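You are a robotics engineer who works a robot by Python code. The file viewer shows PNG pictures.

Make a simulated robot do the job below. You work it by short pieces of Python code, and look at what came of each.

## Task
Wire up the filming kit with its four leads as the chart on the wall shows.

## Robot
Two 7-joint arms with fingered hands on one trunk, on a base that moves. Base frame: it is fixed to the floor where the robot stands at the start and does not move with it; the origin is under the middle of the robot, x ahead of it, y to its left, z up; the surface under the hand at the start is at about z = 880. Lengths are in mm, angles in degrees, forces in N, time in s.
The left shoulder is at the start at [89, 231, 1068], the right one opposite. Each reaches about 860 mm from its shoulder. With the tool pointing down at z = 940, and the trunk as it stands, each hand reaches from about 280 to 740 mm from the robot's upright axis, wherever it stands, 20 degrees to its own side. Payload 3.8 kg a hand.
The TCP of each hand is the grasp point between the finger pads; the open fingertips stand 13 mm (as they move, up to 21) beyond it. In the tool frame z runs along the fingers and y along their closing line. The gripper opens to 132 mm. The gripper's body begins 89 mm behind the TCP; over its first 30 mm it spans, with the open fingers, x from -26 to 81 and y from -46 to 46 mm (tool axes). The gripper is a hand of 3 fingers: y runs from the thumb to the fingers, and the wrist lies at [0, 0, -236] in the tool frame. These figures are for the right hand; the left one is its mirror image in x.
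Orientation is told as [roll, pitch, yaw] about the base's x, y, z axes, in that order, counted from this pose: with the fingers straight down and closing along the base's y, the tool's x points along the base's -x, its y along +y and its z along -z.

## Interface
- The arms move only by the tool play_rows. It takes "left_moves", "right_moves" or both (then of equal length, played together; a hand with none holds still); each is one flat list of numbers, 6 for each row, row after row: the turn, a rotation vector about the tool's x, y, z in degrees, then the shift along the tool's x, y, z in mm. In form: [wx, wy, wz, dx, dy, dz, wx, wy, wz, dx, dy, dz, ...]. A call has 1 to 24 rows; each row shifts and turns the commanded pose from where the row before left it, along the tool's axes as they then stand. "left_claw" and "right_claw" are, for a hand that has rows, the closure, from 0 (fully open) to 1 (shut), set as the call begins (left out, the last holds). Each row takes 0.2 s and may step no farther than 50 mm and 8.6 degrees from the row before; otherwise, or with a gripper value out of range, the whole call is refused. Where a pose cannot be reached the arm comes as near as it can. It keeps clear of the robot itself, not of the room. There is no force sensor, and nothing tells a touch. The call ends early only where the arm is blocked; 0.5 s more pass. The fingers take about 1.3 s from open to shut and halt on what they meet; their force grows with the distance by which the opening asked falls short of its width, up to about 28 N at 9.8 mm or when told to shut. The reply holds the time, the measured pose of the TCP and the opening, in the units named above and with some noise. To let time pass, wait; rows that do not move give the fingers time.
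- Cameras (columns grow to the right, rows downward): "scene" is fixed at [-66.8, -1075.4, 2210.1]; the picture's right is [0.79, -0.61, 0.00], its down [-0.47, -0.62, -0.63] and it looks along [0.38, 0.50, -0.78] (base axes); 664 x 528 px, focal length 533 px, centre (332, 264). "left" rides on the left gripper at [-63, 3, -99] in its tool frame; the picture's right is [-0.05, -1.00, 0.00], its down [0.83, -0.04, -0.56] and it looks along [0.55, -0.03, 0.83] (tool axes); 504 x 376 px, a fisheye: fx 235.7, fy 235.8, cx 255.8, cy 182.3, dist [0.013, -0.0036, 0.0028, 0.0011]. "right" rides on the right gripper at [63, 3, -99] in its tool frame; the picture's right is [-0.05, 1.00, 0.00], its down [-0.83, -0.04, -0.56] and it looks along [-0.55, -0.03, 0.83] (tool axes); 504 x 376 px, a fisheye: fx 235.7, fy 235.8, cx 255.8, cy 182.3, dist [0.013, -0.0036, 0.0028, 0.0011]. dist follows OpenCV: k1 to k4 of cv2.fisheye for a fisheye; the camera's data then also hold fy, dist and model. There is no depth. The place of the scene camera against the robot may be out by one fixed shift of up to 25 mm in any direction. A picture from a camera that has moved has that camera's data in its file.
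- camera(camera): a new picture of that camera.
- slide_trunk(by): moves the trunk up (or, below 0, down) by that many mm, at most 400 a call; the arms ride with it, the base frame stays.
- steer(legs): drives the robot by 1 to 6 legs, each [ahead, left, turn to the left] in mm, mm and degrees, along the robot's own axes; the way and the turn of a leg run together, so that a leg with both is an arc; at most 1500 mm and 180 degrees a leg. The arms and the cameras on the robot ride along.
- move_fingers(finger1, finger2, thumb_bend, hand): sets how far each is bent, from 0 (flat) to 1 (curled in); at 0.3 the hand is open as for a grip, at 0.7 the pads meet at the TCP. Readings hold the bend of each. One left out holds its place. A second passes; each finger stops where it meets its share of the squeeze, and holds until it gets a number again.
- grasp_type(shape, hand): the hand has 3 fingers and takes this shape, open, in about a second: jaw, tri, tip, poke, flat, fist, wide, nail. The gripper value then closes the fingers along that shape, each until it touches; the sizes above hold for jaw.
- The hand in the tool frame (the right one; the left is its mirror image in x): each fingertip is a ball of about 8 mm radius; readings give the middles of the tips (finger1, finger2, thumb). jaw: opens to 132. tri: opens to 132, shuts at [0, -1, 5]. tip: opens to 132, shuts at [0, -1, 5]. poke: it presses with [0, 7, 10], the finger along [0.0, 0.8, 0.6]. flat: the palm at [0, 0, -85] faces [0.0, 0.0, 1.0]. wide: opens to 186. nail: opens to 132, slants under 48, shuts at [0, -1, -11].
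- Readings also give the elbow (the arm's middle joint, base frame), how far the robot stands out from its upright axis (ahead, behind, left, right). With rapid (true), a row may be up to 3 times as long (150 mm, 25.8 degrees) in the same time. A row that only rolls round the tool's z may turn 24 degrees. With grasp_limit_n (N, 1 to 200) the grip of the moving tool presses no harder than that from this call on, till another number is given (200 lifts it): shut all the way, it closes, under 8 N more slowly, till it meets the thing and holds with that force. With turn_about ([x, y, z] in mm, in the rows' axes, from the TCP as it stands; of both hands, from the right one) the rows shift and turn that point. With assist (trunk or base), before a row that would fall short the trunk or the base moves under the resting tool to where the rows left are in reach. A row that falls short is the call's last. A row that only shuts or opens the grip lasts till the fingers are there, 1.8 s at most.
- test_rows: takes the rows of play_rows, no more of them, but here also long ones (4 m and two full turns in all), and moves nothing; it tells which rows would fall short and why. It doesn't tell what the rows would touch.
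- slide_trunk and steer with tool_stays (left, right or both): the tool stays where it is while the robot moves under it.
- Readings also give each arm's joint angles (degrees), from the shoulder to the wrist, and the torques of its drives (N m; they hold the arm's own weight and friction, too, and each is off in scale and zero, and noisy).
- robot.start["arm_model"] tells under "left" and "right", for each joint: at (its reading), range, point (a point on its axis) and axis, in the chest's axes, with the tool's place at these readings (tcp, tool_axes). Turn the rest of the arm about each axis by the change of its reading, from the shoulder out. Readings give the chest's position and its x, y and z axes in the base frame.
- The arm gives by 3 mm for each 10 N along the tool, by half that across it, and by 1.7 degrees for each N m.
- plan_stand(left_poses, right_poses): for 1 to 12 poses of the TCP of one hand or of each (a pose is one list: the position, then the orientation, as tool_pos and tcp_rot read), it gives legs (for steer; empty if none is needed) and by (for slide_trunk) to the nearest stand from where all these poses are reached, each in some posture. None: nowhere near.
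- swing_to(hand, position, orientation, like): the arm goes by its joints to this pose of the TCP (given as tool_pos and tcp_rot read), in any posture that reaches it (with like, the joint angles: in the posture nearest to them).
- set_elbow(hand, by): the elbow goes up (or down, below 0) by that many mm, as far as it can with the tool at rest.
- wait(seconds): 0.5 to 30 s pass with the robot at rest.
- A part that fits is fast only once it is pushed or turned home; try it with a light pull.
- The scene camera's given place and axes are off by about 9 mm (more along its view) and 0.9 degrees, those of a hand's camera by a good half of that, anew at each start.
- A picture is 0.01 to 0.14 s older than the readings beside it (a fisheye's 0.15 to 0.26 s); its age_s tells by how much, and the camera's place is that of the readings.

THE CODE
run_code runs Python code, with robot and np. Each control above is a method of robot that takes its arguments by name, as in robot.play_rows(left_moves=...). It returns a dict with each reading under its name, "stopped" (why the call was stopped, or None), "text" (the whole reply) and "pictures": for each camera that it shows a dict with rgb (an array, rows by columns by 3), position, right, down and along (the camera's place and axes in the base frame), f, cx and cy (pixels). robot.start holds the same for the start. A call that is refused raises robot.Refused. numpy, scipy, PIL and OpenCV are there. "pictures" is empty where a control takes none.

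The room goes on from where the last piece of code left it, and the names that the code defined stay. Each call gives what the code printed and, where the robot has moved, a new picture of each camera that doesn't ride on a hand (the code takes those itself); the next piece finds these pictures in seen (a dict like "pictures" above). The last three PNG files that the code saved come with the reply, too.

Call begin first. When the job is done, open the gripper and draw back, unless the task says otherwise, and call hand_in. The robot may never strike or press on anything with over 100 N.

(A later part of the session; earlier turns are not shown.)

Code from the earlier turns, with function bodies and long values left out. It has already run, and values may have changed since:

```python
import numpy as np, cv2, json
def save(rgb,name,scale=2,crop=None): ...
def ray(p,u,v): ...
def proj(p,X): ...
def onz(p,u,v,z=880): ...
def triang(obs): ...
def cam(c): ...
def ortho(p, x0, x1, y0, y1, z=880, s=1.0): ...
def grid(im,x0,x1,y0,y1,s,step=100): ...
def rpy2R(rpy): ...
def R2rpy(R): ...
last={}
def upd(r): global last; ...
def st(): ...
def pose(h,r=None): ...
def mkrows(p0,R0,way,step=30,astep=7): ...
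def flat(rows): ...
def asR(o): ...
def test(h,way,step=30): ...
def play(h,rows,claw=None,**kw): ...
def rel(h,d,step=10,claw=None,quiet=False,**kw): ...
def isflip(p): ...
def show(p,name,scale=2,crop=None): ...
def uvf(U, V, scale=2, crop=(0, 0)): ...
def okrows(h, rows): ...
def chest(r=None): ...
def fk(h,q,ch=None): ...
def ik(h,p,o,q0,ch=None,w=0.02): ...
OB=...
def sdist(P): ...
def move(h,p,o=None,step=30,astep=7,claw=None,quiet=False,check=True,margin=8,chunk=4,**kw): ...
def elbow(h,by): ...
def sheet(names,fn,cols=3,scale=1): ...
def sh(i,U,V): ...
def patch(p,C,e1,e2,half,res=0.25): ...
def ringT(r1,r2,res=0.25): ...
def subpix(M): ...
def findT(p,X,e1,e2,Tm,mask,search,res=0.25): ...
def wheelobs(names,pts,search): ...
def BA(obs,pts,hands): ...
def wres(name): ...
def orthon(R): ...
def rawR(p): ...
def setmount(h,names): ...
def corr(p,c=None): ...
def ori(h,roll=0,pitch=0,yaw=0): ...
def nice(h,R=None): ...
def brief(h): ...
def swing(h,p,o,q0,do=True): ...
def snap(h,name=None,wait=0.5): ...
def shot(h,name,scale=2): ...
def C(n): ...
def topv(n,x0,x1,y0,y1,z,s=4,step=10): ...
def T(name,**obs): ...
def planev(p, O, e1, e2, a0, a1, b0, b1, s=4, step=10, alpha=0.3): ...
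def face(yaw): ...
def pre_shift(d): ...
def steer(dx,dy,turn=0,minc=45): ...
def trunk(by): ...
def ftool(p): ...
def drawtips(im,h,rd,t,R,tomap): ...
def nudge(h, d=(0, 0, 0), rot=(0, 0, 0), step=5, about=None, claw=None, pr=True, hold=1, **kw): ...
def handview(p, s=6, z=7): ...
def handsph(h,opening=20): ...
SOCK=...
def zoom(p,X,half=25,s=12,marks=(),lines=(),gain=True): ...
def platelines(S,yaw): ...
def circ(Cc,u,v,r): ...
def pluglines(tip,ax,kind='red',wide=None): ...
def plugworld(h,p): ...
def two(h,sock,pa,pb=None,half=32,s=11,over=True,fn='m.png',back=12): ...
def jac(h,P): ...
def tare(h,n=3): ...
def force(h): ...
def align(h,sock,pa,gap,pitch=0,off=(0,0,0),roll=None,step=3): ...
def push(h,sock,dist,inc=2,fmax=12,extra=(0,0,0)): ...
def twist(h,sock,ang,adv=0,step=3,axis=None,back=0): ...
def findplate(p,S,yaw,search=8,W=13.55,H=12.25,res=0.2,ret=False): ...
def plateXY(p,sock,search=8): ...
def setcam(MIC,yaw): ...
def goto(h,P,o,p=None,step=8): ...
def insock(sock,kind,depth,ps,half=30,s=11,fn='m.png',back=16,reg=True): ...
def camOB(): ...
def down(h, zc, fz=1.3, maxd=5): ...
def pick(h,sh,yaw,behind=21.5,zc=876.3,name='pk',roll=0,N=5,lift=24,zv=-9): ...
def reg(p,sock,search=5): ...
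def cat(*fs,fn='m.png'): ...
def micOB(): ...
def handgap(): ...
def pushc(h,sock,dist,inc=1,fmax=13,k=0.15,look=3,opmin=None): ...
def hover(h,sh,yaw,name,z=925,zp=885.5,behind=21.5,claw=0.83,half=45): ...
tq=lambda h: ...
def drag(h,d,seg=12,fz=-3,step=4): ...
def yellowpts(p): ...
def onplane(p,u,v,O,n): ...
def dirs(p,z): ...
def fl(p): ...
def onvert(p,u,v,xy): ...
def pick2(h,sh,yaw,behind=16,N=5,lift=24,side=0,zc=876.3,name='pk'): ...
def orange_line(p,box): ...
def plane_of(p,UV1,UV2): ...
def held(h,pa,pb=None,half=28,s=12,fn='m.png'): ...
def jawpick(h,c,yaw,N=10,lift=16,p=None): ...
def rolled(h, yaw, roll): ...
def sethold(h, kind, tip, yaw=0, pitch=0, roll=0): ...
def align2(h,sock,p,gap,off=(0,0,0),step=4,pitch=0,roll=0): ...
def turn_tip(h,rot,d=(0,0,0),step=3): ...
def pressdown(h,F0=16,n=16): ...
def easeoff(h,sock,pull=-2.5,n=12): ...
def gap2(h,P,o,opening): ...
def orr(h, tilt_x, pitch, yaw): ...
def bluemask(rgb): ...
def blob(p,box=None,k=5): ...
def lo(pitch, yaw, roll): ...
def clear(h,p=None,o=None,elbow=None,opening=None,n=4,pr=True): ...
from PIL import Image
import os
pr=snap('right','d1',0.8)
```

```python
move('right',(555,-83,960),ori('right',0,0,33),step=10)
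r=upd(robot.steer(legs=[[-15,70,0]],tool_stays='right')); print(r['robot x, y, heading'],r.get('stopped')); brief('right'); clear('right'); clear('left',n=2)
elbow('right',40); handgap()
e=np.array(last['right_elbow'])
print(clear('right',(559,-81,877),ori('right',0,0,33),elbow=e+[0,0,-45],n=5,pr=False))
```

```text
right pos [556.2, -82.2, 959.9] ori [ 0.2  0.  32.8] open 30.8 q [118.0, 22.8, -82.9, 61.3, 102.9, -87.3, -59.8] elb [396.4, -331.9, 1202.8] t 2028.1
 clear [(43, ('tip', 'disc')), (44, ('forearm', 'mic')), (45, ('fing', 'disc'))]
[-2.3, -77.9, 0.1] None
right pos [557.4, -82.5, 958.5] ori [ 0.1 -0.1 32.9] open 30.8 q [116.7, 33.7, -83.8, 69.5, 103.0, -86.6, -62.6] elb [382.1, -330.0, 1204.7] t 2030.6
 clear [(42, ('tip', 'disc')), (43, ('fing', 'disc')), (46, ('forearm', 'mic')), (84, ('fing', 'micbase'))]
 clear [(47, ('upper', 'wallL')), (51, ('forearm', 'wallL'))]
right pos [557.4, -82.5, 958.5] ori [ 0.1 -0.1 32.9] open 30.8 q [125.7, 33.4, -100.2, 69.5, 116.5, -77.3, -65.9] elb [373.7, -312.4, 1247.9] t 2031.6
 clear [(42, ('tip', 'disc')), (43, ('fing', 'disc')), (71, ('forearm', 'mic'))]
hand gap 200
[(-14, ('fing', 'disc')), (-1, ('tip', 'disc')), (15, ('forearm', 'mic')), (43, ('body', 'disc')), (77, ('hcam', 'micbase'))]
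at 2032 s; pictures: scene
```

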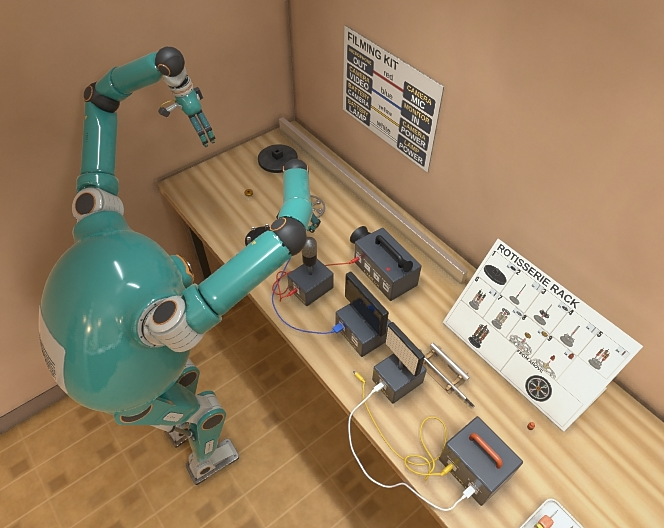

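```python
elbow('right',45); handgap()
pr=snap('right','d2',0.6)
save(np.hstack([topv('d1',400,560,-80,80,886,4,10),topv('d1',400,560,-80,80,912,4,10),topv('d2',400,560,-80,80,912,4,10)]),'a.png',1)
print(C('d1')['position'],pr['position'])
```

```text
right pos [557.2, -81.5, 959.7] ori [ 0.1 -0.1 32.8] open 30.8 q [136.3, 29.7, -119.7, 69.4, 134.7, -67.6, -73.2] elb [357.7, -284.5, 1288.0] t 2032.8
 clear [(42, ('tip', 'disc')), (44, ('fing', 'disc')), (85, ('fing', 'micbase'))]
hand gap 199
[ 485.9 -119.  1054.6] [ 509.4 -108.  1053.7]
at 2033 s; pictures: scene, a.png
```

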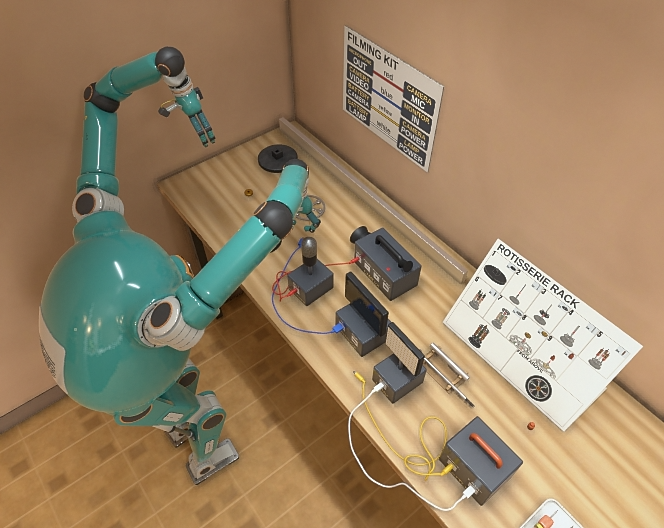

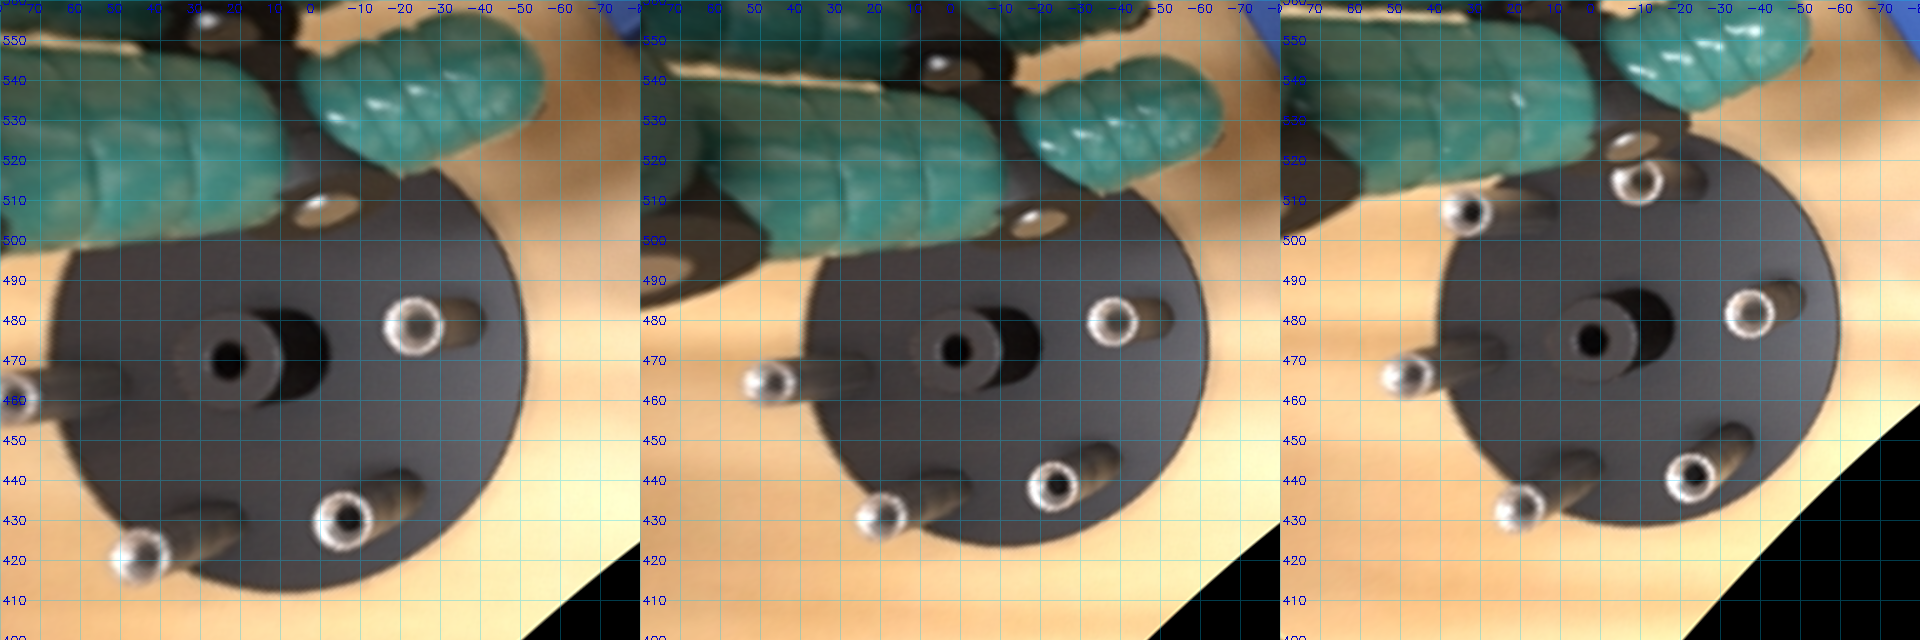

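```python
OB['disc']=([470,7,892],[48,48,14],33)
move('right',(558.5,-81,925),ori('right',0,0,33),step=8)
pr=snap('right','d3',0.6)
save(topv('d3',530,600,-110,-40,889.5,10,5),'b.png',1)
```

```text
right pos [558.9, -80.8, 926.6] ori [ 0.1 -0.1 32.9] open 30.8 q [132.3, 28.0, -120.4, 68.9, 133.1, -64.2, -72.9] elb [363.9, -279.9, 1271.9] t 2034.9
 clear [(40, ('fing', 'disc')), (44, ('tip', 'disc')), (73, ('forearm', 'mic'))]
at 2035 s; pictures: scene, b.png
```

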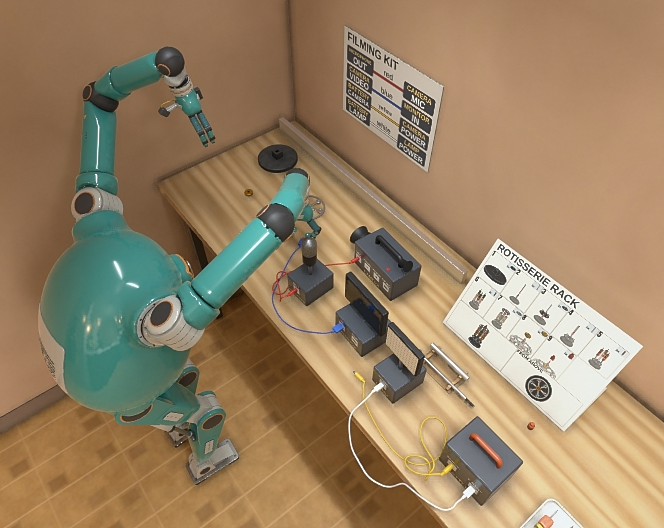

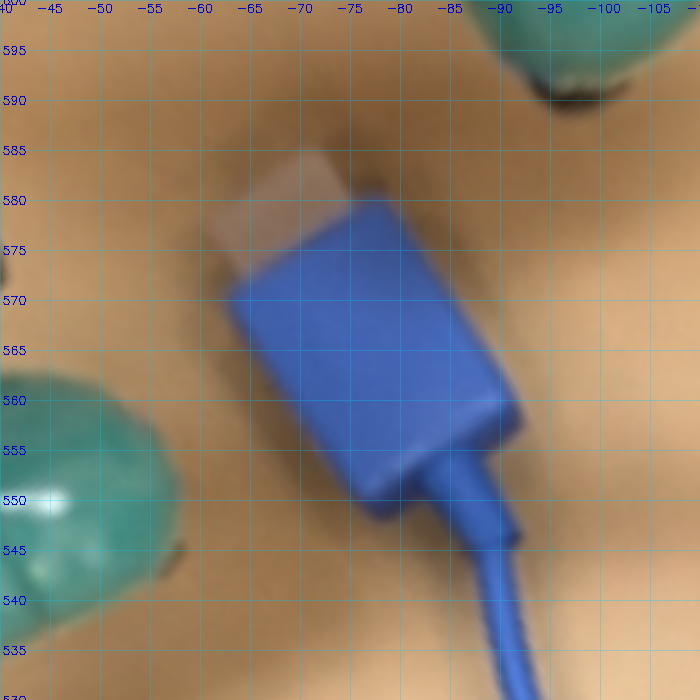

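```python
pc=pick2('right',(575.8,-69.9),33.5,behind=19.5,N=6,lift=14)
brief('right')
```

```text
clear [(24, ('fing', 'disc')), (31, ('tip', 'disc')), (55, ('forearm', 'mic'))]
 clear [(12, ('fing', 'disc')), (27, ('tip', 'disc')), (45, ('forearm', 'mic'))]
touch [559.2, -79.9, 877.4] [ 0.1  0.3 -2.4]
right [559.5, -80.7, 877.1] [-0.1  0.4 33.8] op 12.8 tq [17.09, 6.01, 3.96, -2.95, 0.04, -0.01, 0.05] tips [[12.3, 9.1, -11.2], [-12.1, 15.7, -11.1], [0.0, -18.0, -11.9]]
right [558.8, -80.2, 891.0] [ 0.   0.4 33.8] op 12.1 tq [17.89, 5.31, 3.99, -2.39, -0.08, 0.04, 0.15] tips [[12.3, 9.1, -11.2], [-12.1, 15.7, -11.1], [0.0, -18.0, -11.9]]
right pos [558.4, -80.0, 890.6] ori [ 0.   0.4 33.8] open 12.1 q [129.4, 26.2, -121.0, 68.0, 131.6, -62.1, -73.2] elb [371.8, -273.2, 1253.5] t 2046.2
at 2046 s; pictures: scene, m.png
```

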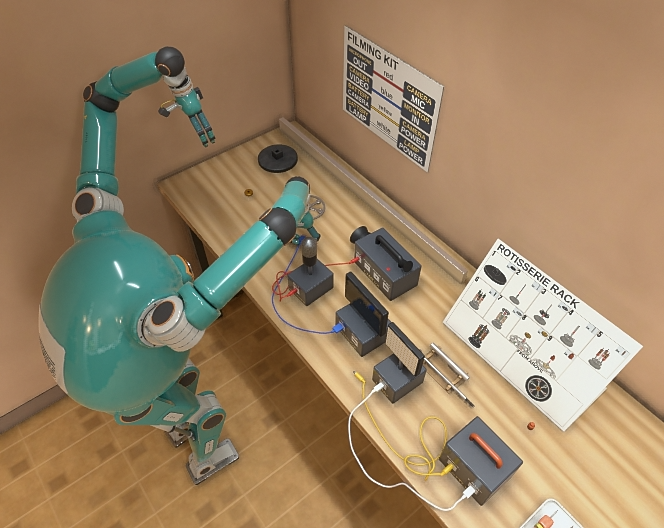

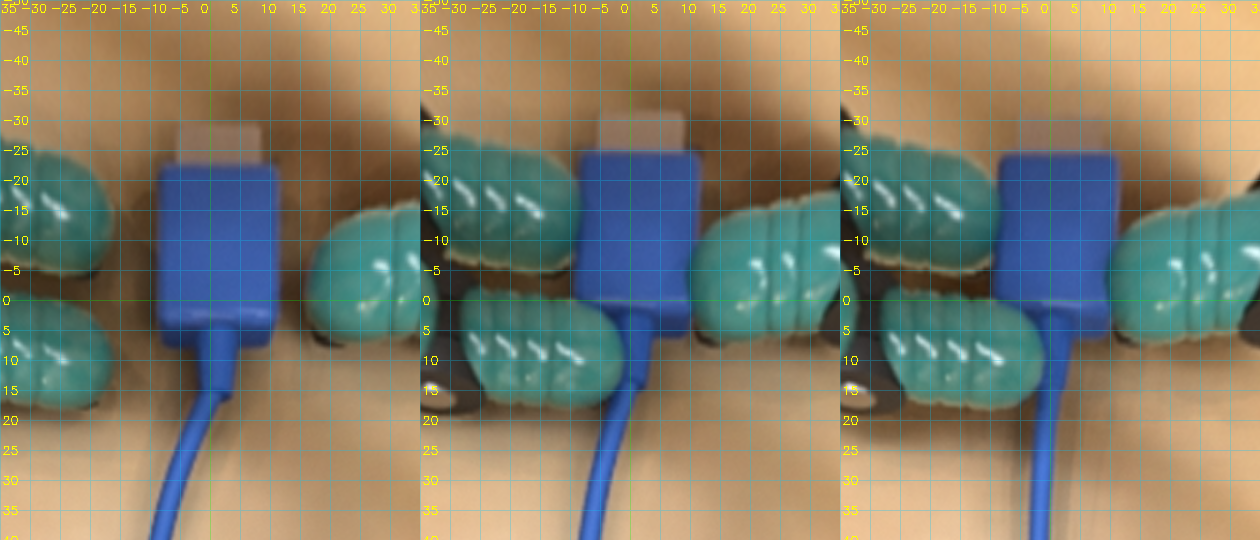

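```python
sethold('right','hdmi',(-30.5,-1.8,-7.7),yaw=-2)
move('right',(535,-85,970),ori('right',0,0,30),step=8)
move('right',(400,-55,1020),ori('right',0,0,20),step=10); handgap()
pa=snap('right','d4',0.6); s1=cam('scene')['rgb']
move('right',(320,-70,1090),ori('right',0,0,10),step=10); handgap()
pb=snap('right','d5',0.6)
save(np.hstack([handview(p,6,-8.5) for p in (pc,pa,pb)]),'m.png',1)
save(np.hstack([fl(pa),fl(pb)]),'a.png',2)
```

```text
right pos [535.7, -84.0, 969.5] ori [-0.4 -0.3 29.9] open 12.1 q [140.4, 32.0, -121.1, 76.9, 135.1, -65.2, -67.2] elb [348.1, -294.0, 1309.8] t 2049.7
 clear [(77, ('fing', 'disc')), (79, ('tip', 'disc')), (82, ('fing', 'micbase'))]
right pos [398.7, -55.9, 1020.7] ori [ 0.1 -0.1 20.1] open 12.1 q [150.4, 38.4, -111.9, 103.0, 132.2, -63.2, -35.5] elb [304.7, -314.9, 1373.4] t 2053.9
 clear [(118, ('fing', 'mic')), (122, ('tip', 'disc')), (127, ('fing', 'disc'))]
hand gap 120
right pos [320.9, -69.7, 1088.5] ori [-0.1  0.3  9.7] open 12.1 q [151.9, 47.4, -95.1, 113.4, 132.1, -75.1, -12.2] elb [286.7, -364.2, 1384.6] t 2057.1
 clear [(166, ('fing', 'mic')), (183, ('tip', 'mic')), (197, ('body', 'mic'))]
hand gap 147
at 2058 s; pictures: scene, m.png
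```

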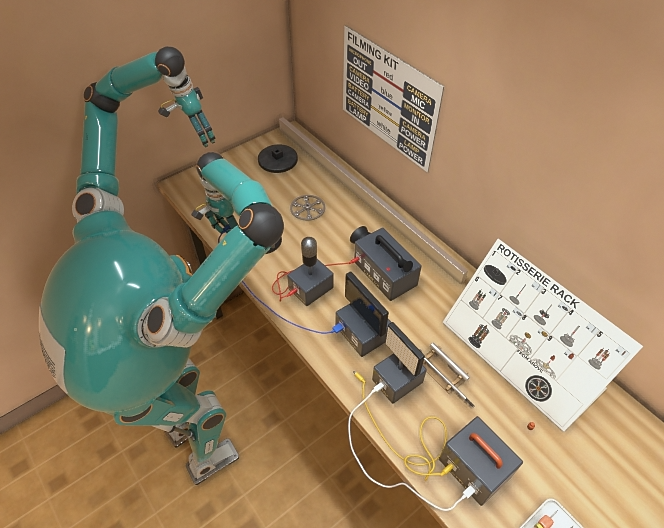

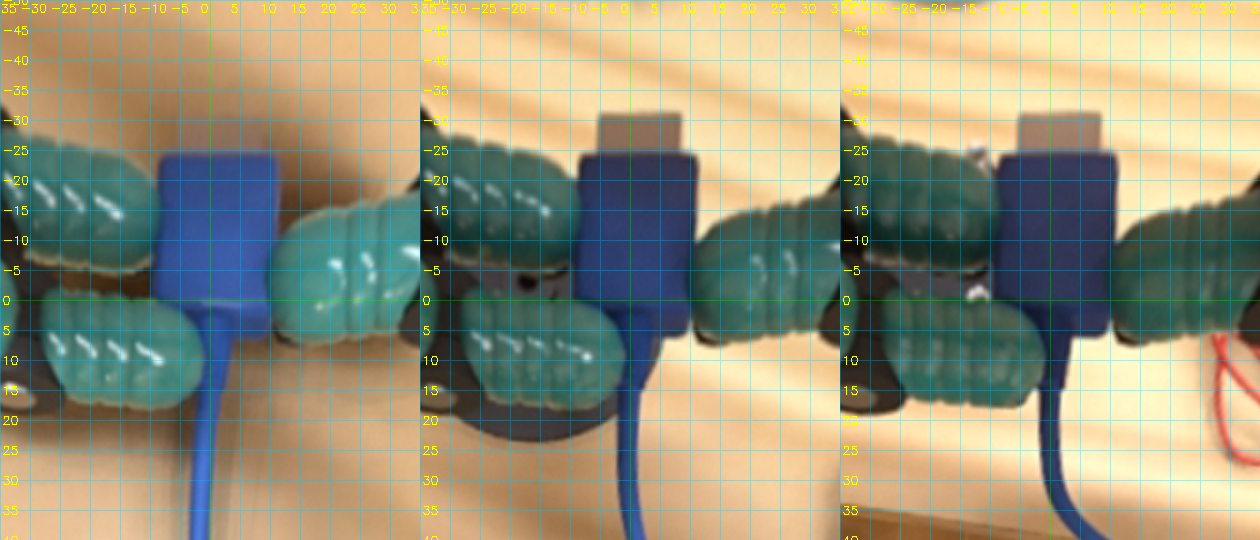

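```python
steer(0,-110)
move('right',(350,-185,1190),ori('right',0,0,5),step=12)
steer(0,-170)
move('right',(450,-335,1200),ori('right',0,-6,0),step=12); handgap()
pa=snap('right','d6',0.6); s1=cam('scene')['rgb']
move('right',(565,-340,1130),ori('right',0,-4,-1),step=12)
pb=snap('right','d7',0.6)
save(np.hstack([handview(p,6,-8.5) for p in (pc,pa,pb)]),'m.png',1)
save(fl(pb).copy(),'b.png',2)
```

```text
shift clearance [(49, ('upper', 'wallL')), (125, ('fing', 'mic'))]
base [-2.0, -189.8, 0.4]
left pos [410.7, 64.7, 1241.2] ori [ 0.2 -9.8 -5.6] open 73.5 q [138.6, 82.3, -70.7, 100.2, 119.1, -112.4, -39.8] elb [221.1, 277.4, 1314.8] t 2059.2
right pos [320.3, -182.0, 1090.1] ori [0.2 0.1 9.9] open 12.1 q [151.9, 47.5, -95.0, 113.5, 132.1, -75.1, -12.2] elb [290.5, -476.4, 1383.9] t 2059.2
right pos [349.4, -184.3, 1189.5] ori [-0.1  0.1  5. ] open 12.1 q [151.8, 47.6, -85.6, 96.2, 135.0, -93.8, -13.7] elb [285.3, -471.8, 1387.4] t 2061.3
 clear [(145, ('fing', 'mic')), (146, ('tip', 'mic')), (203, ('body', 'mic'))]
shift clearance [(157, ('tip', 'mic')), (134, ('tip', 'mic'))]
base [-0.7, -358.5, 0.3]
left pos [410.6, -103.7, 1240.2] ori [ 0.1 -9.8 -5.6] open 73.5 q [138.6, 82.3, -70.6, 100.1, 119.2, -112.4, -39.8] elb [221.6, 104.5, 1316.4] t 2063.7
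right pos [352.4, -354.9, 1189.3] ori [-0.1  0.1  4.9] open 12.1 q [151.7, 47.6, -85.7, 96.1, 134.9, -93.7, -13.7] elb [285.3, -641.6, 1388.4] t 2063.7
right pos [449.5, -335.8, 1200.5] ori [ 0.  -6.1  0.1] open 12.1 q [149.6, 39.7, -89.0, 77.1, 125.8, -96.0, -20.9] elb [301.8, -602.1, 1375.6] t 2065.9
 clear [(113, ('fing', 'mic')), (115, ('tip', 'mic')), (144, ('tip', 'screen'))]
hand gap 100
right pos [565.4, -339.5, 1129.2] ori [-0.1 -4.1 -1.1] open 12.1 q [139.3, 28.4, -95.9, 51.2, 121.7, -94.1, -38.5] elb [345.1, -549.1, 1313.4] t 2070.4
 clear [(74, ('tip', 'screen')), (75, ('fing', 'screen')), (78, ('fing', 'mic'))]
at 2071 s; pictures: scene, m.png, b.png
```

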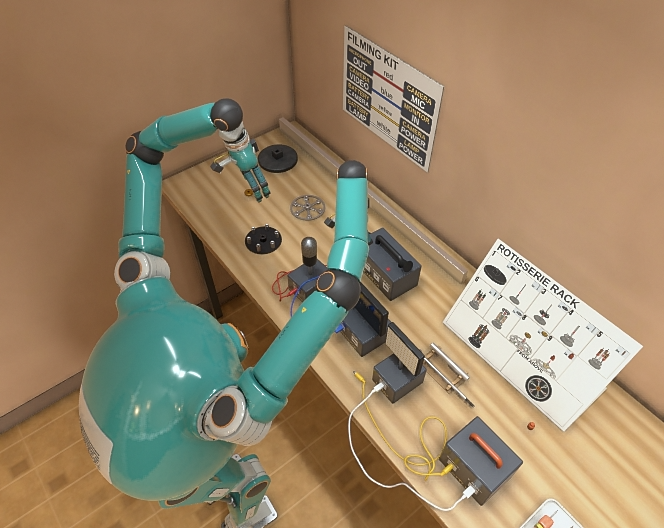

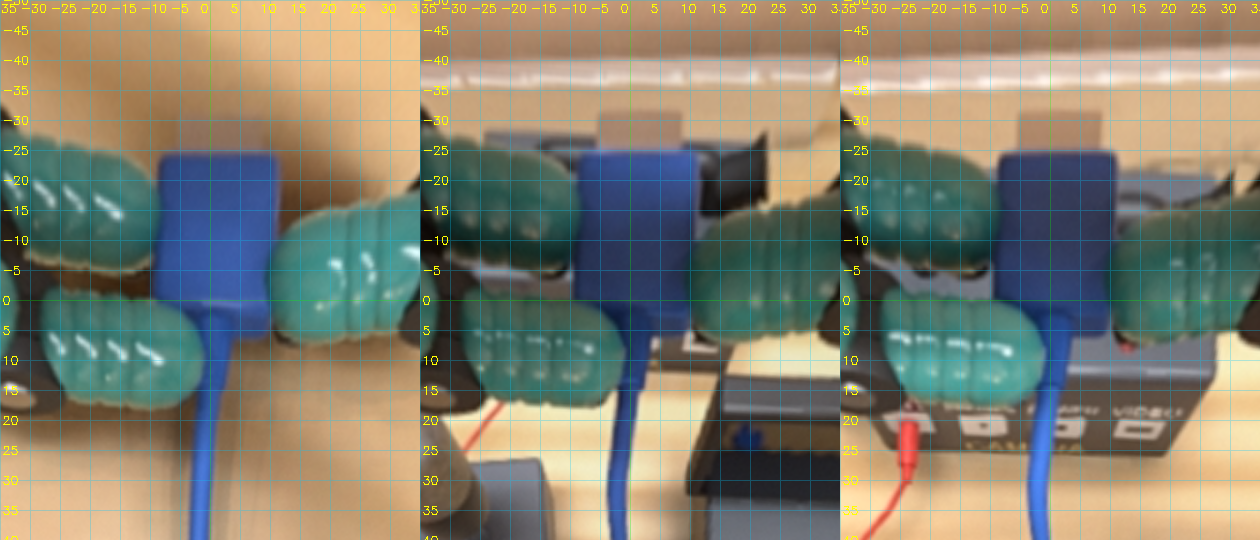

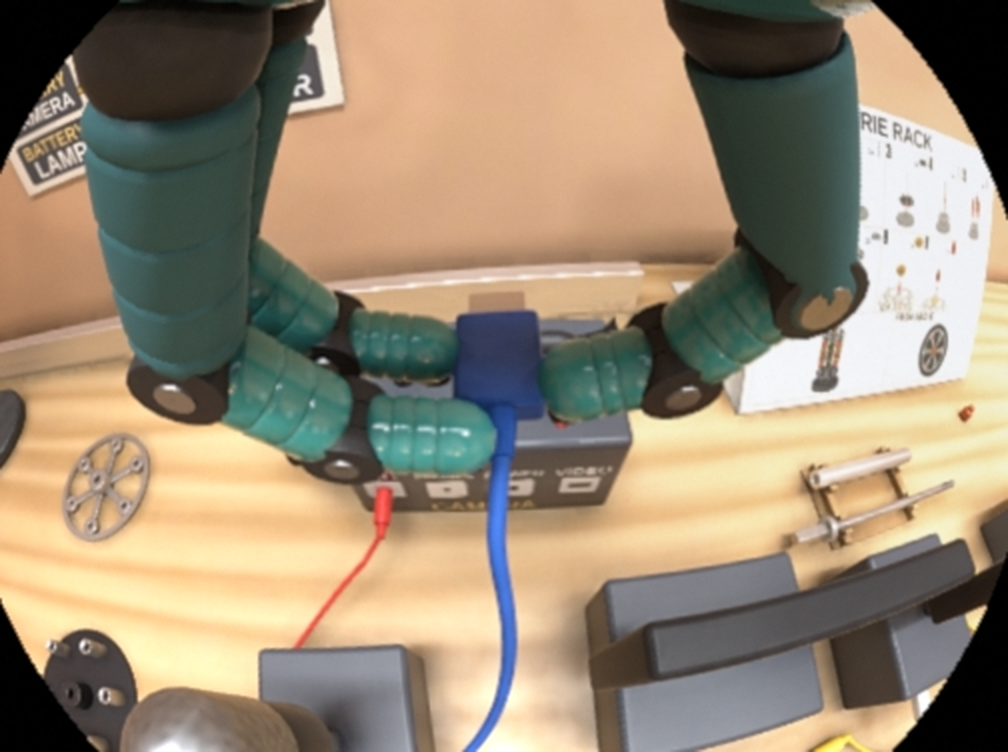

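```python
move('right',(598,-348,1010),ori('right',0,0,-1),step=10)
move('right',(603,-352,935),ori('right',0,1,-1),step=8)
pr=snap('right','d8',0.8)
save(fl(pr).copy(),'b.png',2)
move('left',(400,-170,1130),ori('left',0,0,-25),step=20); handgap()
pl=snap('left','d9',0.6); save(fl(pl).copy(),'a.png',2)
```

```text
right pos [596.8, -348.2, 1010.4] ori [-0.1  0.5 -1.1] open 12.1 q [126.4, 24.5, -95.3, 46.4, 116.8, -89.0, -42.6] elb [378.5, -544.6, 1238.9] t 2074.6
 clear [(50, ('hcam', 'screen')), (51, ('tip', 'cam')), (56, ('fing', 'cam'))]
right pos [602.2, -353.2, 934.7] ori [ 0.1  0.8 -0.8] open 12.1 q [120.2, 23.8, -97.3, 48.6, 114.6, -81.9, -42.4] elb [386.2, -550.7, 1201.9] t 2077.1
 clear [(17, ('hcam', 'screen')), (23, ('fing', 'cam')), (23, ('tip', 'cam'))]
left pos [399.1, -168.3, 1131.8] ori [ -0.2   0.  -25.1] open 73.5 q [129.0, 75.8, -74.2, 110.8, 121.2, -101.4, -47.8] elb [262.6, 85.2, 1293.1] t 2079.8
 clear [(71, ('tip', 'mic')), (80, ('fing', 'mic')), (139, ('body', 'mic'))]
hand gap 185
at 2080 s; pictures: scene, b.png, a.png
```

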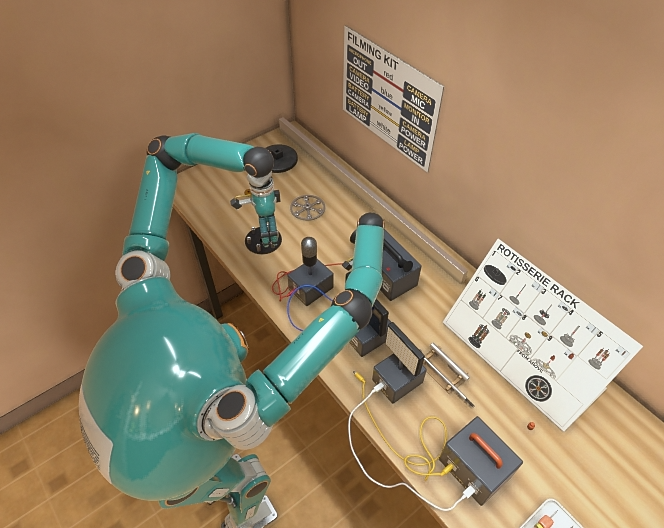

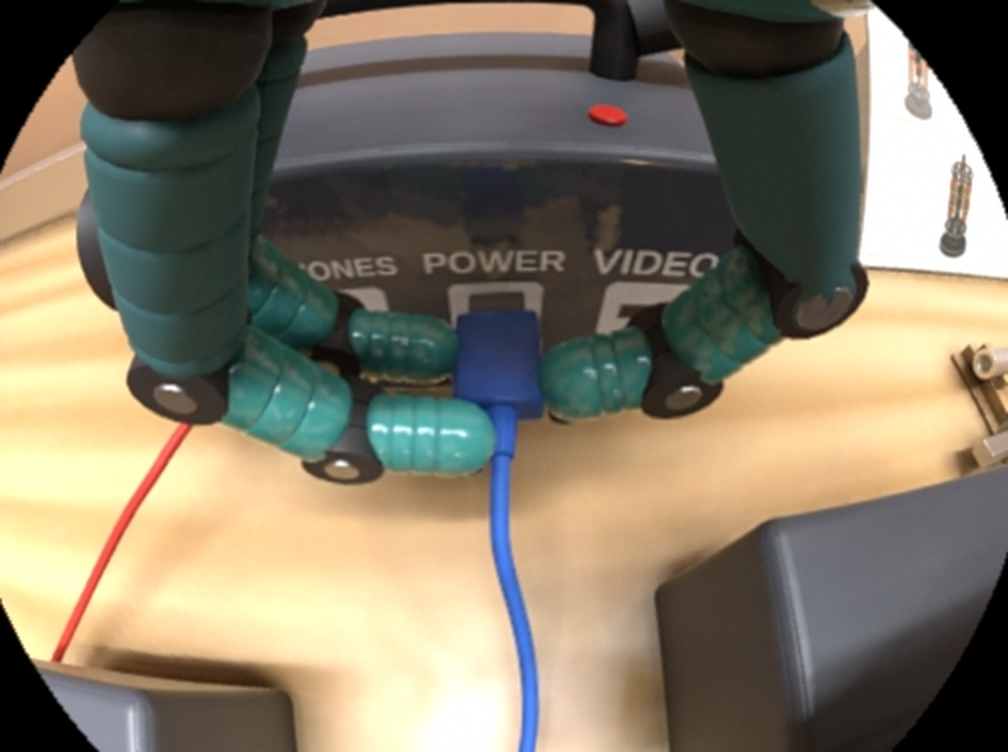

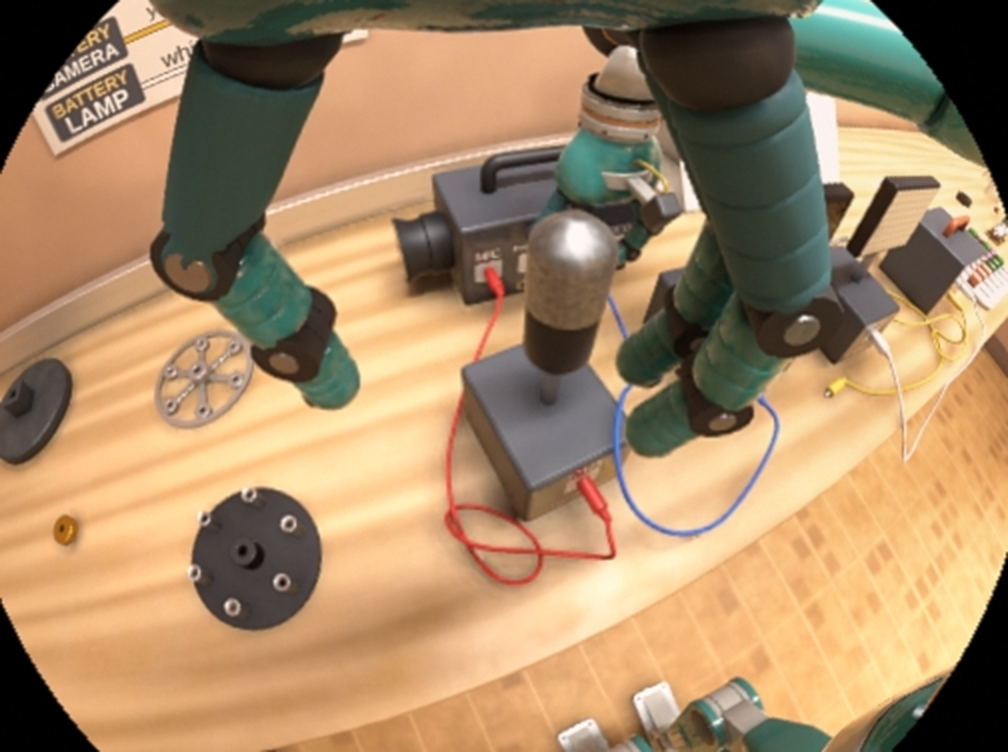

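```python
move('right',(609,-356,918),ori('right',0,2,-0.8),step=5,margin=2)
tare('right')
for i in range(3):
    nudge('right',(-0.5,-12,0),step=4,pr=False); F=force('right'); print(last['right_tool_pos'],F.round(1),clear('right',n=3,pr=False))
    if np.linalg.norm(F)>3: break
pr=snap('right','d10',0.8); X=plateXY(pr,'VIDEO',5)
align2('right','VIDEO',pr,gap=4.5,pitch=2)
pr=snap('right','d11',0.8); X=plateXY(pr,'VIDEO',5); print(force('right')); clear('right')
two('right','VIDEO',pr,None,half=24,s=13,back=4,fn='a.png')
two('right','VIDEO',pr,None,half=24,s=13,back=4,fn='m.png',over=False)
save(np.hstack([np.array(Image.open(f))[...,:3] for f in ('a.png','m.png')]),'m.png',1); os.remove('a.png')
```

```text
right pos [608.6, -354.3, 917.0] ori [-0.1  2.3 -0.8] open 12.1 q [118.3, 20.8, -98.2, 42.1, 115.7, -82.8, -46.2] elb [383.1, -536.1, 1187.2] t 2081.7
 clear [(15, ('fing', 'cam')), (16, ('tip', 'cam')), (21, ('hcam', 'screen'))]
[608.9, -367.3, 916.4] [0.2 0.4 0.2] [(12, ('hcam', 'screen')), (14, ('fing', 'cam')), (15, ('tip', 'cam'))]
[607.3, -378.4, 918.4] [-0.3  0.   0.2] [(6, ('hcam', 'screen')), (15, ('fing', 'cam')), (16, ('tip', 'cam'))]
[607.5, -391.1, 918.5] [ 0.1  0.1 -0.2] [(6, ('hcam', 'screen')), (14, ('fing', 'cam')), (16, ('tip', 'cam'))]
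VIDEO shift [ 0.6 -0.1] score 5.0 [ 642.8 -401.6  924.3]
shift [ 0.2 -7.3 -0.6] turn [ 0.1 -0.2  0. ] to [ 607.5 -398.4  917.7]
VIDEO shift [1.1 1. ] score 6.0 [ 641.7 -402.   924.3]
[-0.1  0.2  0.3]
 clear [(6, ('hcam', 'screen')), (14, ('fing', 'cam')), (15, ('tip', 'cam')), (16, ('hbox', 'finder'))]
tip [ 637.8 -401.4  922.8] ax [0.998, -0.049, -0.038]
tip [ 637.8 -401.4  922.8] ax [0.998, -0.049, -0.038]
at 2089 s; pictures: scene, m.png
```

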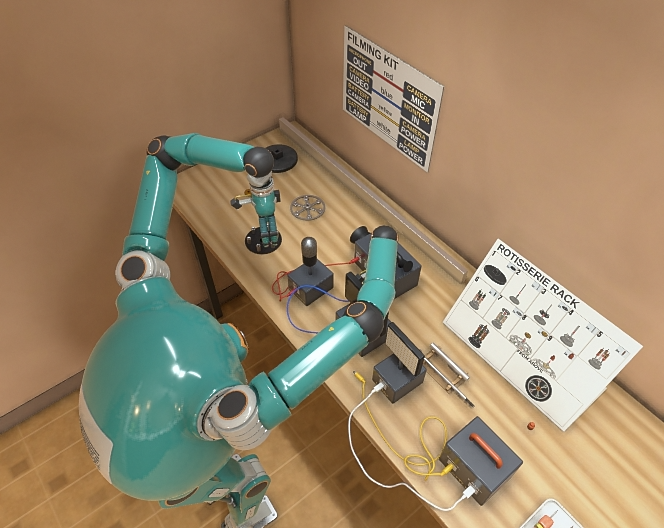

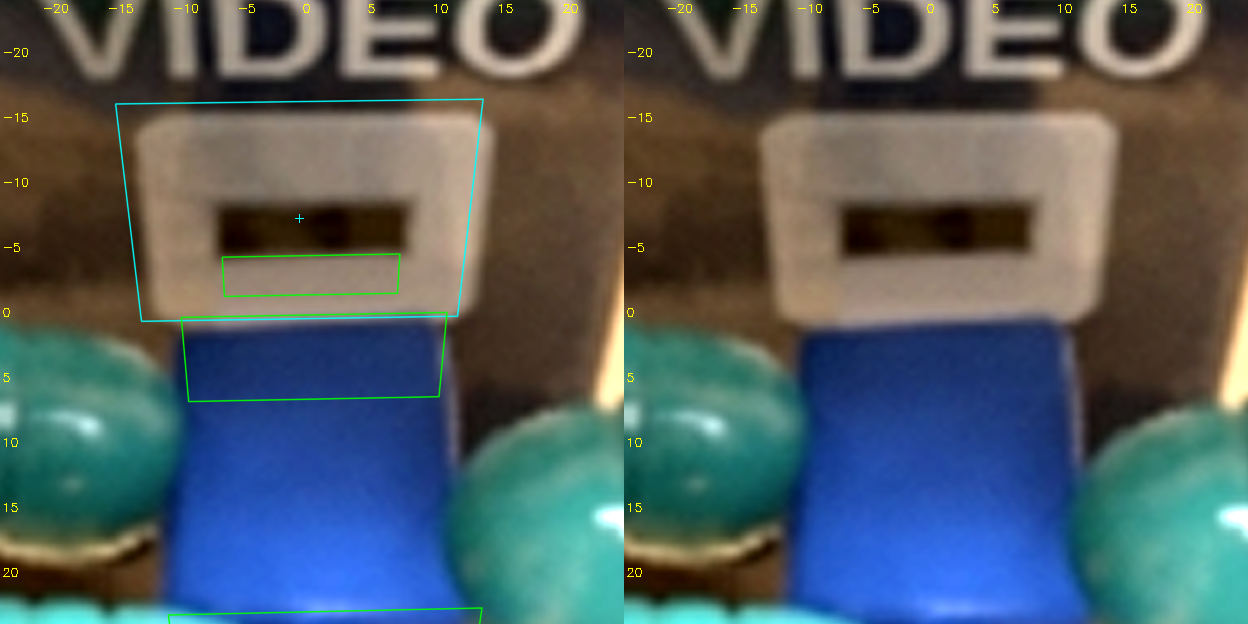

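```python
turn_tip('right',(2.6,-0.1,0),d=(0,-0.2,0.9))
sethold('right','hdmi',(-30.5,-1.8,-7.7),yaw=-2,roll=-2.6)
SOCK['VIDEO']=(np.array([642.2,-401.8,923.8]),-2.8)
tare('right')
push('right','VIDEO',9,inc=1,fmax=2.6)
p2=snap('right','d12',0.8)
a=two('right','VIDEO',p2,None,half=24,s=13,back=4,fn='m.png',over=False)
```

```text
s 1.0 moved 2.1 F [-0.3  0.3 -0.1] op 12.1
s 2.0 moved 2.6 F [-0.2  0.  -0.4] op 12.1
s 3.0 moved 3.2 F [-0.2 -0.2  0.5] op 12.1
s 4.0 moved 4.3 F [-0.   0.3 -0.9] op 12.1
s 5.0 moved 4.9 F [ 1.   0.3 -0.1] op 12.1
s 6.0 moved 5.3 F [2.2 0.3 0.2] op 12.1
s 7.0 moved 5.3 F [ 2.8  0.4 -0.6] op 12.0
tip [ 643.5 -400.8  923.8] ax [0.998, -0.048, -0.033]
at 2096 s; pictures: scene, m.png
```

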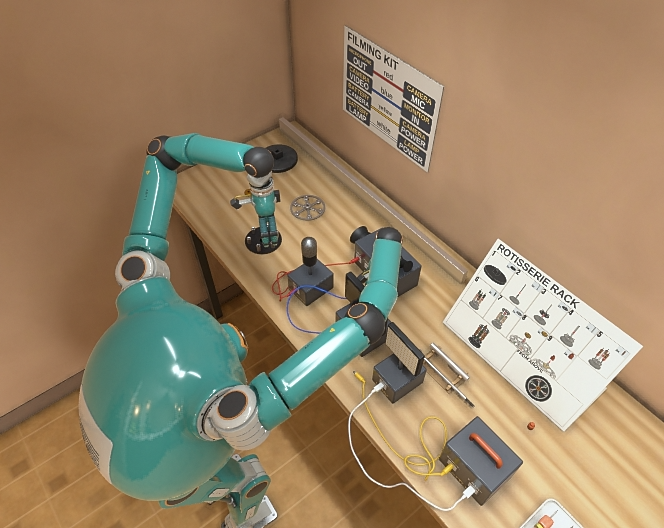

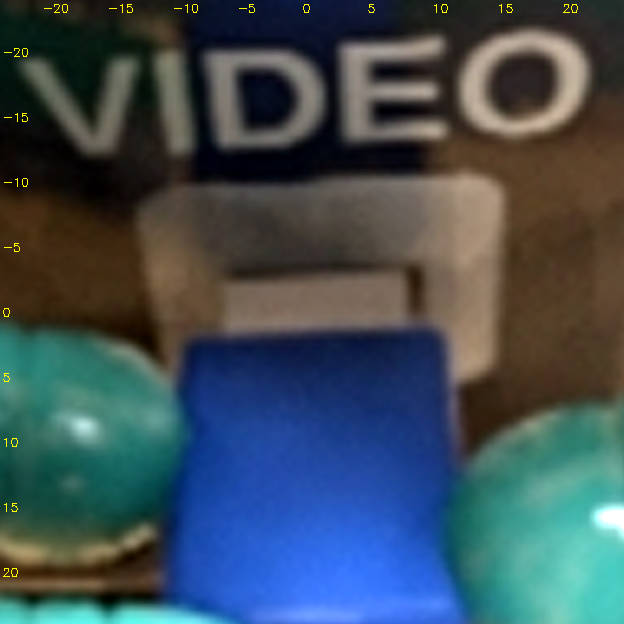

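```python
nudge('right',(0,-0.6,-0.2),pr=False,hold=2)
nudge('right',claw=1.0,grasp_limit_n=12,hold=3); print(force('right'))
p1=snap('right','d13',0.6)
pushc('right','VIDEO',5,inc=1,fmax=5.6,look=100)
p2=snap('right','d14',0.8)
a=two('right','VIDEO',p2,p1,half=24,s=13,back=4,fn='m.png',over=False)
for P in [(668,-262,973),(672,-275,973),(690,-262,973)]:
  for yaw in (-60,-30,0,20):
    for tx in (0,-12):
        o=orr('left',tx,0,yaw)
        ok=test('left',[((500,-130,1200),ori('left',0,0,-20)),((P[0]-20,P[1]+30,1090),o),(P,o)])[:60]
        print(P,yaw,tx,round(gap2('left',P,o,0)),[c for c in clear('left',P,o,False,0,n=5,pr=False) if c[1][1]!='cam'][:1],ok.split('\n')[0][:70])
```

```text
right [612.6, -398.7, 917.2] [ 2.8  1.8 -0.7] op 10.3 tq [19.3, 6.42, 5.01, -2.33, -0.35, 0.5, 0.06] tips [[11.5, 8.5, -11.4], [-12.1, 15.7, -11.1], [-0.4, -17.6, -12.1]]
[2.8 0.4 0.6]
s 1.0 moved 0.3 F [ 4.3  0.2 -0.3] op 10.3
s 2.0 moved 0.5 F [ 4.9  0.6 -0.5] op 10.3
s 3.0 moved 1.0 F [ 6.3  0.2 -0.1] op 9.8
tip [ 644.5 -401.8  924.9] ax [0.998, -0.045, -0.035]
(668, -262, 973) -60 0 49 [(16, ('tip', 'camhandle'))] every row is in reach
(668, -262, 973) -60 -12 56 [(16, ('fing', 'lens'))] every row is in reach
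(668, -262, 973) -30 0 45 [(13, ('tip', 'camhandle'))] every row is in reach
(668, -262, 973) -30 -12 54 [(13, ('tip', 'camhandle'))] every row is in reach
(668, -262, 973) 0 0 45 [(5, ('fing', 'camhandle'))] every row is in reach
(668, -262, 973) 0 -12 55 [(5, ('fing', 'camhandle'))] every row is in reach
(668, -262, 973) 20 0 52 [(-10, ('fing', 'camhandle'))] every row is in reach
(668, -262, 973) 20 -12 58 [(-9, ('fing', 'camhandle'))] every row is in reach
(672, -275, 973) -60 0 39 [(2, ('tip', 'camhandle'))] left hand would fall short: row 2, 3 (row 2: the arm is stre
(672, -275, 973) -60 -12 46 [(5, ('tip', 'camhandle'))] every row is in reach
(672, -275, 973) -30 0 36 [(8, ('tip', 'camhandle'))] left hand would fall short: row 2, 3 (row 2: the arm is stre
(672, -275, 973) -30 -12 44 [(8, ('tip', 'camhandle'))] every row is in reach
(672, -275, 973) 0 0 37 [(0, ('fing', 'camhandle'))] left hand would fall short: row 2, 3 (row 2: the arm is stre
(672, -275, 973) 0 -12 45 [(1, ('fing', 'camhandle'))] every row is in reach
(672, -275, 973) 20 0 45 [(-14, ('fing', 'camhandle'))] left hand would fall short: row 2, 3 (row 2: the arm is stre
(672, -275, 973) 20 -12 51 [(-11, ('fing', 'camhandle'))] every row is in reach
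(690, -262, 973) -60 0 55 [(-2, ('tip', 'camhandle'))] left hand would fall short: row 2, 3 (row 2: the arm is stre
(690, -262, 973) -60 -12 64 [(-2, ('tip', 'camhandle'))] left hand would fall short: row 2, 3 (row 2: the arm is stre
(690, -262, 973) -30 0 54 [(-9, ('tip', 'camhandle'))] left hand would fall short: row 2, 3 (row 2: the arm is stre
(690, -262, 973) -30 -12 65 [(-7, ('tip', 'camhandle'))] left hand would fall short: row 2, 3 (row 2: the arm is stre
(690, -262, 973) 0 0 57 [(-17, ('fing', 'camhandle'))] left hand would fall short: row 2, 3 (row 2: the arm is stre
(690, -262, 973) 0 -12 66 [(-17, ('fing', 'camhandle'))] left hand would fall short: row 2, 3 (row 2: the arm is stre
(690, -262, 973) 20 0 63 [(-12, ('fing', 'camhandle'))] left hand would fall short: row 2, 3 (row 2: the arm is stre
(690, -262, 973) 20 -12 71 [(-13, ('fing', 'camhandle'))] left hand would fall short: row 2, 3 (row 2: the arm is stre
at 2100 s; pictures: scene, m.png
```

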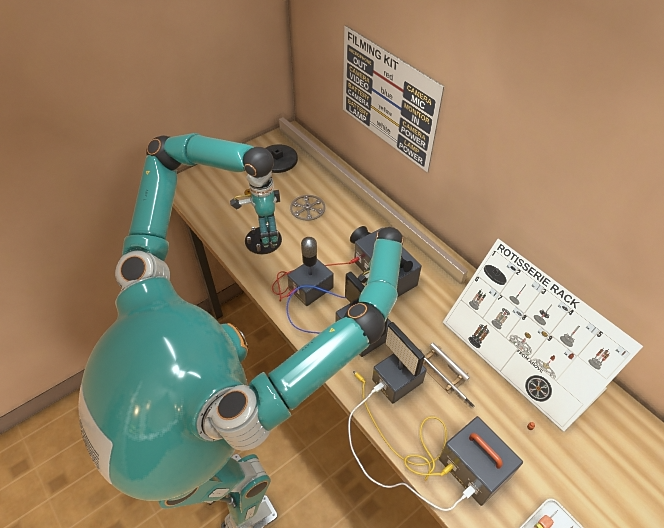

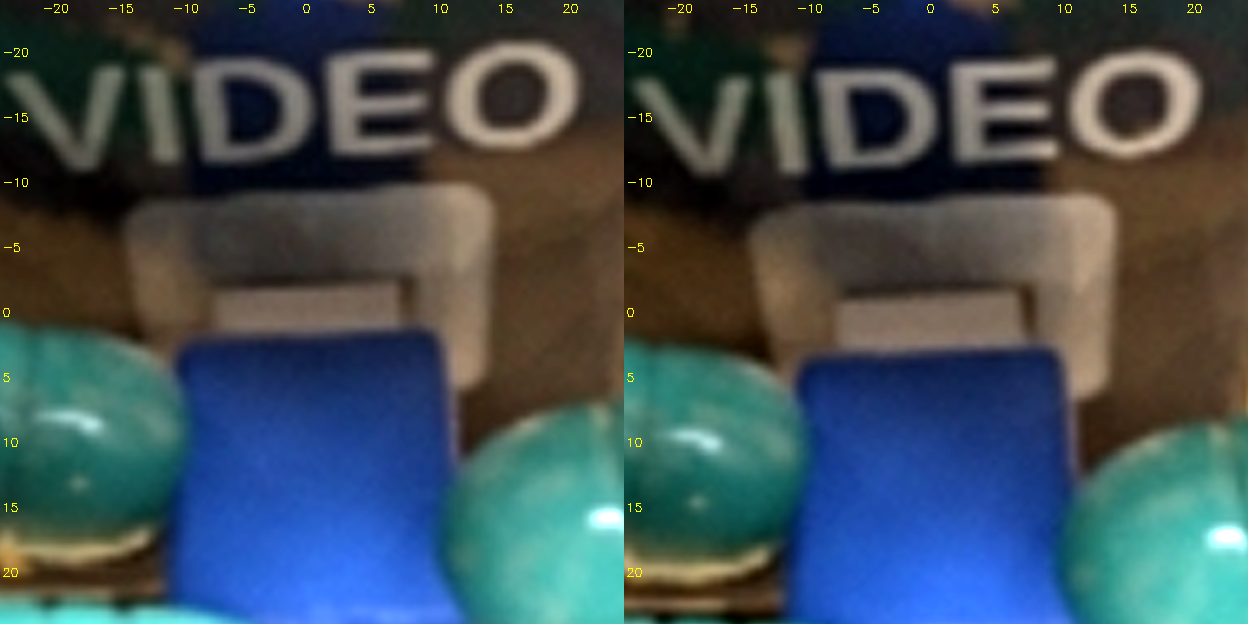

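```python
nudge('right',(-2,0,0),pr=False,hold=1)
turn_tip('right',(0,-1.6,0)); print(force('right')); clear('right')
for P in [(667,-300,973),(667,-315,973),(700,-325,1015),(700,-340,1015)]:
  for yaw in (-30,-10,10):
    for pitch,tx in ((0,-12),(0,-25),(-15,-20)):
        o=orr('left',tx,pitch,yaw)
        ok=test('left',[((500,-130,1200),ori('left',0,0,-20)),((P[0]-20,P[1]+30,1090),o),(P,o)])[:60]
        print(P,yaw,pitch,tx,round(gap2('left',P,o,0)),[c for c in clear('left',P,o,False,0,n=8,pr=False) if c[1][1]!=('cam' if P[2]<1000 else 'camhandle')][:1],ok.split('\n')[0][:50])
```

```text
[ 1.7 -0.  -0.2]
 clear [(7, ('fing', 'cam')), (8, ('tip', 'cam')), (10, ('hcam', 'screen')), (13, ('hbox', 'finder'))]
(667, -300, 973) -30 0 -12 21 [(5, ('fing', 'camhandle'))] every row is in reach
(667, -300, 973) -30 0 -25 32 [(5, ('fing', 'camhandle'))] every row is in reach
(667, -300, 973) -30 -15 -20 27 [(10, ('fing', 'camhandle'))] every row is in reach
(667, -300, 973) -10 0 -12 19 [(8, ('tip', 'camhandle'))] every row is in reach
(667, -300, 973) -10 0 -25 32 [(8, ('tip', 'camhandle'))] every row is in reach
(667, -300, 973) -10 -15 -20 22 [(12, ('tip', 'camhandle'))] every row is in reach
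(667, -300, 973) 10 0 -12 28 [(-3, ('fing', 'camhandle'))] every row is in reach
(667, -300, 973) 10 0 -25 35 [(-1, ('fing', 'camhandle'))] every row is in reach
(667, -300, 973) 10 -15 -20 24 [(5, ('fing', 'camhandle'))] every row is in reach
(667, -315, 973) -30 0 -12 8 [(-2, ('fing', 'camhandle'))] every row is in reach
(667, -315, 973) -30 0 -25 20 [(1, ('fing', 'camhandle'))] every row is in reach
(667, -315, 973) -30 -15 -20 15 [(7, ('fing', 'camhandle'))] every row is in reach
(667, -315, 973) -10 0 -12 8 [(7, ('tip', 'camhandle'))] every row is in reach
(667, -315, 973) -10 0 -25 19 [(8, ('tip', 'camhandle'))] every row is in reach
(667, -315, 973) -10 -15 -20 8 [(11, ('tip', 'camhandle'))] every row is in reach
(667, -315, 973) 10 0 -12 20 [(-4, ('fing', 'camhandle'))] every row is in reach
(667, -315, 973) 10 0 -25 26 [(-2, ('fing', 'camhandle'))] every row is in reach
(667, -315, 973) 10 -15 -20 13 [(5, ('fing', 'camhandle'))] every row is in reach
(700, -325, 1015) -30 0 -12 24 [(29, ('fing', 'finder'))] left hand would fall short: row 2, 3 (row 2: the a
(700, -325, 1015) -30 0 -25 34 [(36, ('fing', 'cam'))] left hand would fall short: row 2, 3 (row 2: the a
(700, -325, 1015) -30 -15 -20 24 [(37, ('fing', 'cam'))] every row is in reach
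(700, -325, 1015) -10 0 -12 34 [(30, ('fing', 'finder'))] left hand would fall short: row 2, 3 (row 2: the a
(700, -325, 1015) -10 0 -25 41 [(35, ('fing', 'cam'))] left hand would fall short: row 2, 3 (row 2: the a
(700, -325, 1015) -10 -15 -20 27 [(35, ('fing', 'finder'))] every row is in reach
(700, -325, 1015) 10 0 -12 37 [(30, ('fing', 'finder'))] left hand would fall short: row 2, 3 (row 2: the a
(700, -325, 1015) 10 0 -25 49 [(35, ('fing', 'cam'))] left hand would fall short: row 2, 3 (row 2: the a
(700, -325, 1015) 10 -15 -20 40 [(31, ('fing', 'finder'))] every row is in reach
(700, -340, 1015) -30 0 -12 18 [(16, ('fing', 'finder'))] left hand would fall short: row 2, 3 (row 2: the a
(700, -340, 1015) -30 0 -25 25 [(24, ('fing', 'finder'))] left hand would fall short: row 2, 3 (row 2: the a
(700, -340, 1015) -30 -15 -20 14 [(24, ('fing', 'finder'))] every row is in reach
(700, -340, 1015) -10 0 -12 25 [(16, ('fing', 'finder'))] left hand would fall short: row 2, 3 (row 2: the a
(700, -340, 1015) -10 0 -25 33 [(24, ('fing', 'finder'))] left hand would fall short: row 2, 3 (row 2: the a
(700, -340, 1015) -10 -15 -20 21 [(21, ('fing', 'finder'))] every row is in reach
(700, -340, 1015) 10 0 -12 22 [(16, ('fing', 'finder'))] left hand would fall short: row 2, 3 (row 2: the a
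(700, -340, 1015) 10 0 -25 37 [(24, ('fing', 'finder'))] left hand would fall short: row 2, 3 (row 2: the a
(700, -340, 1015) 10 -15 -20 29 [(17, ('fing', 'finder'))] every row is in reach
at 2102 s; pictures: scene
```

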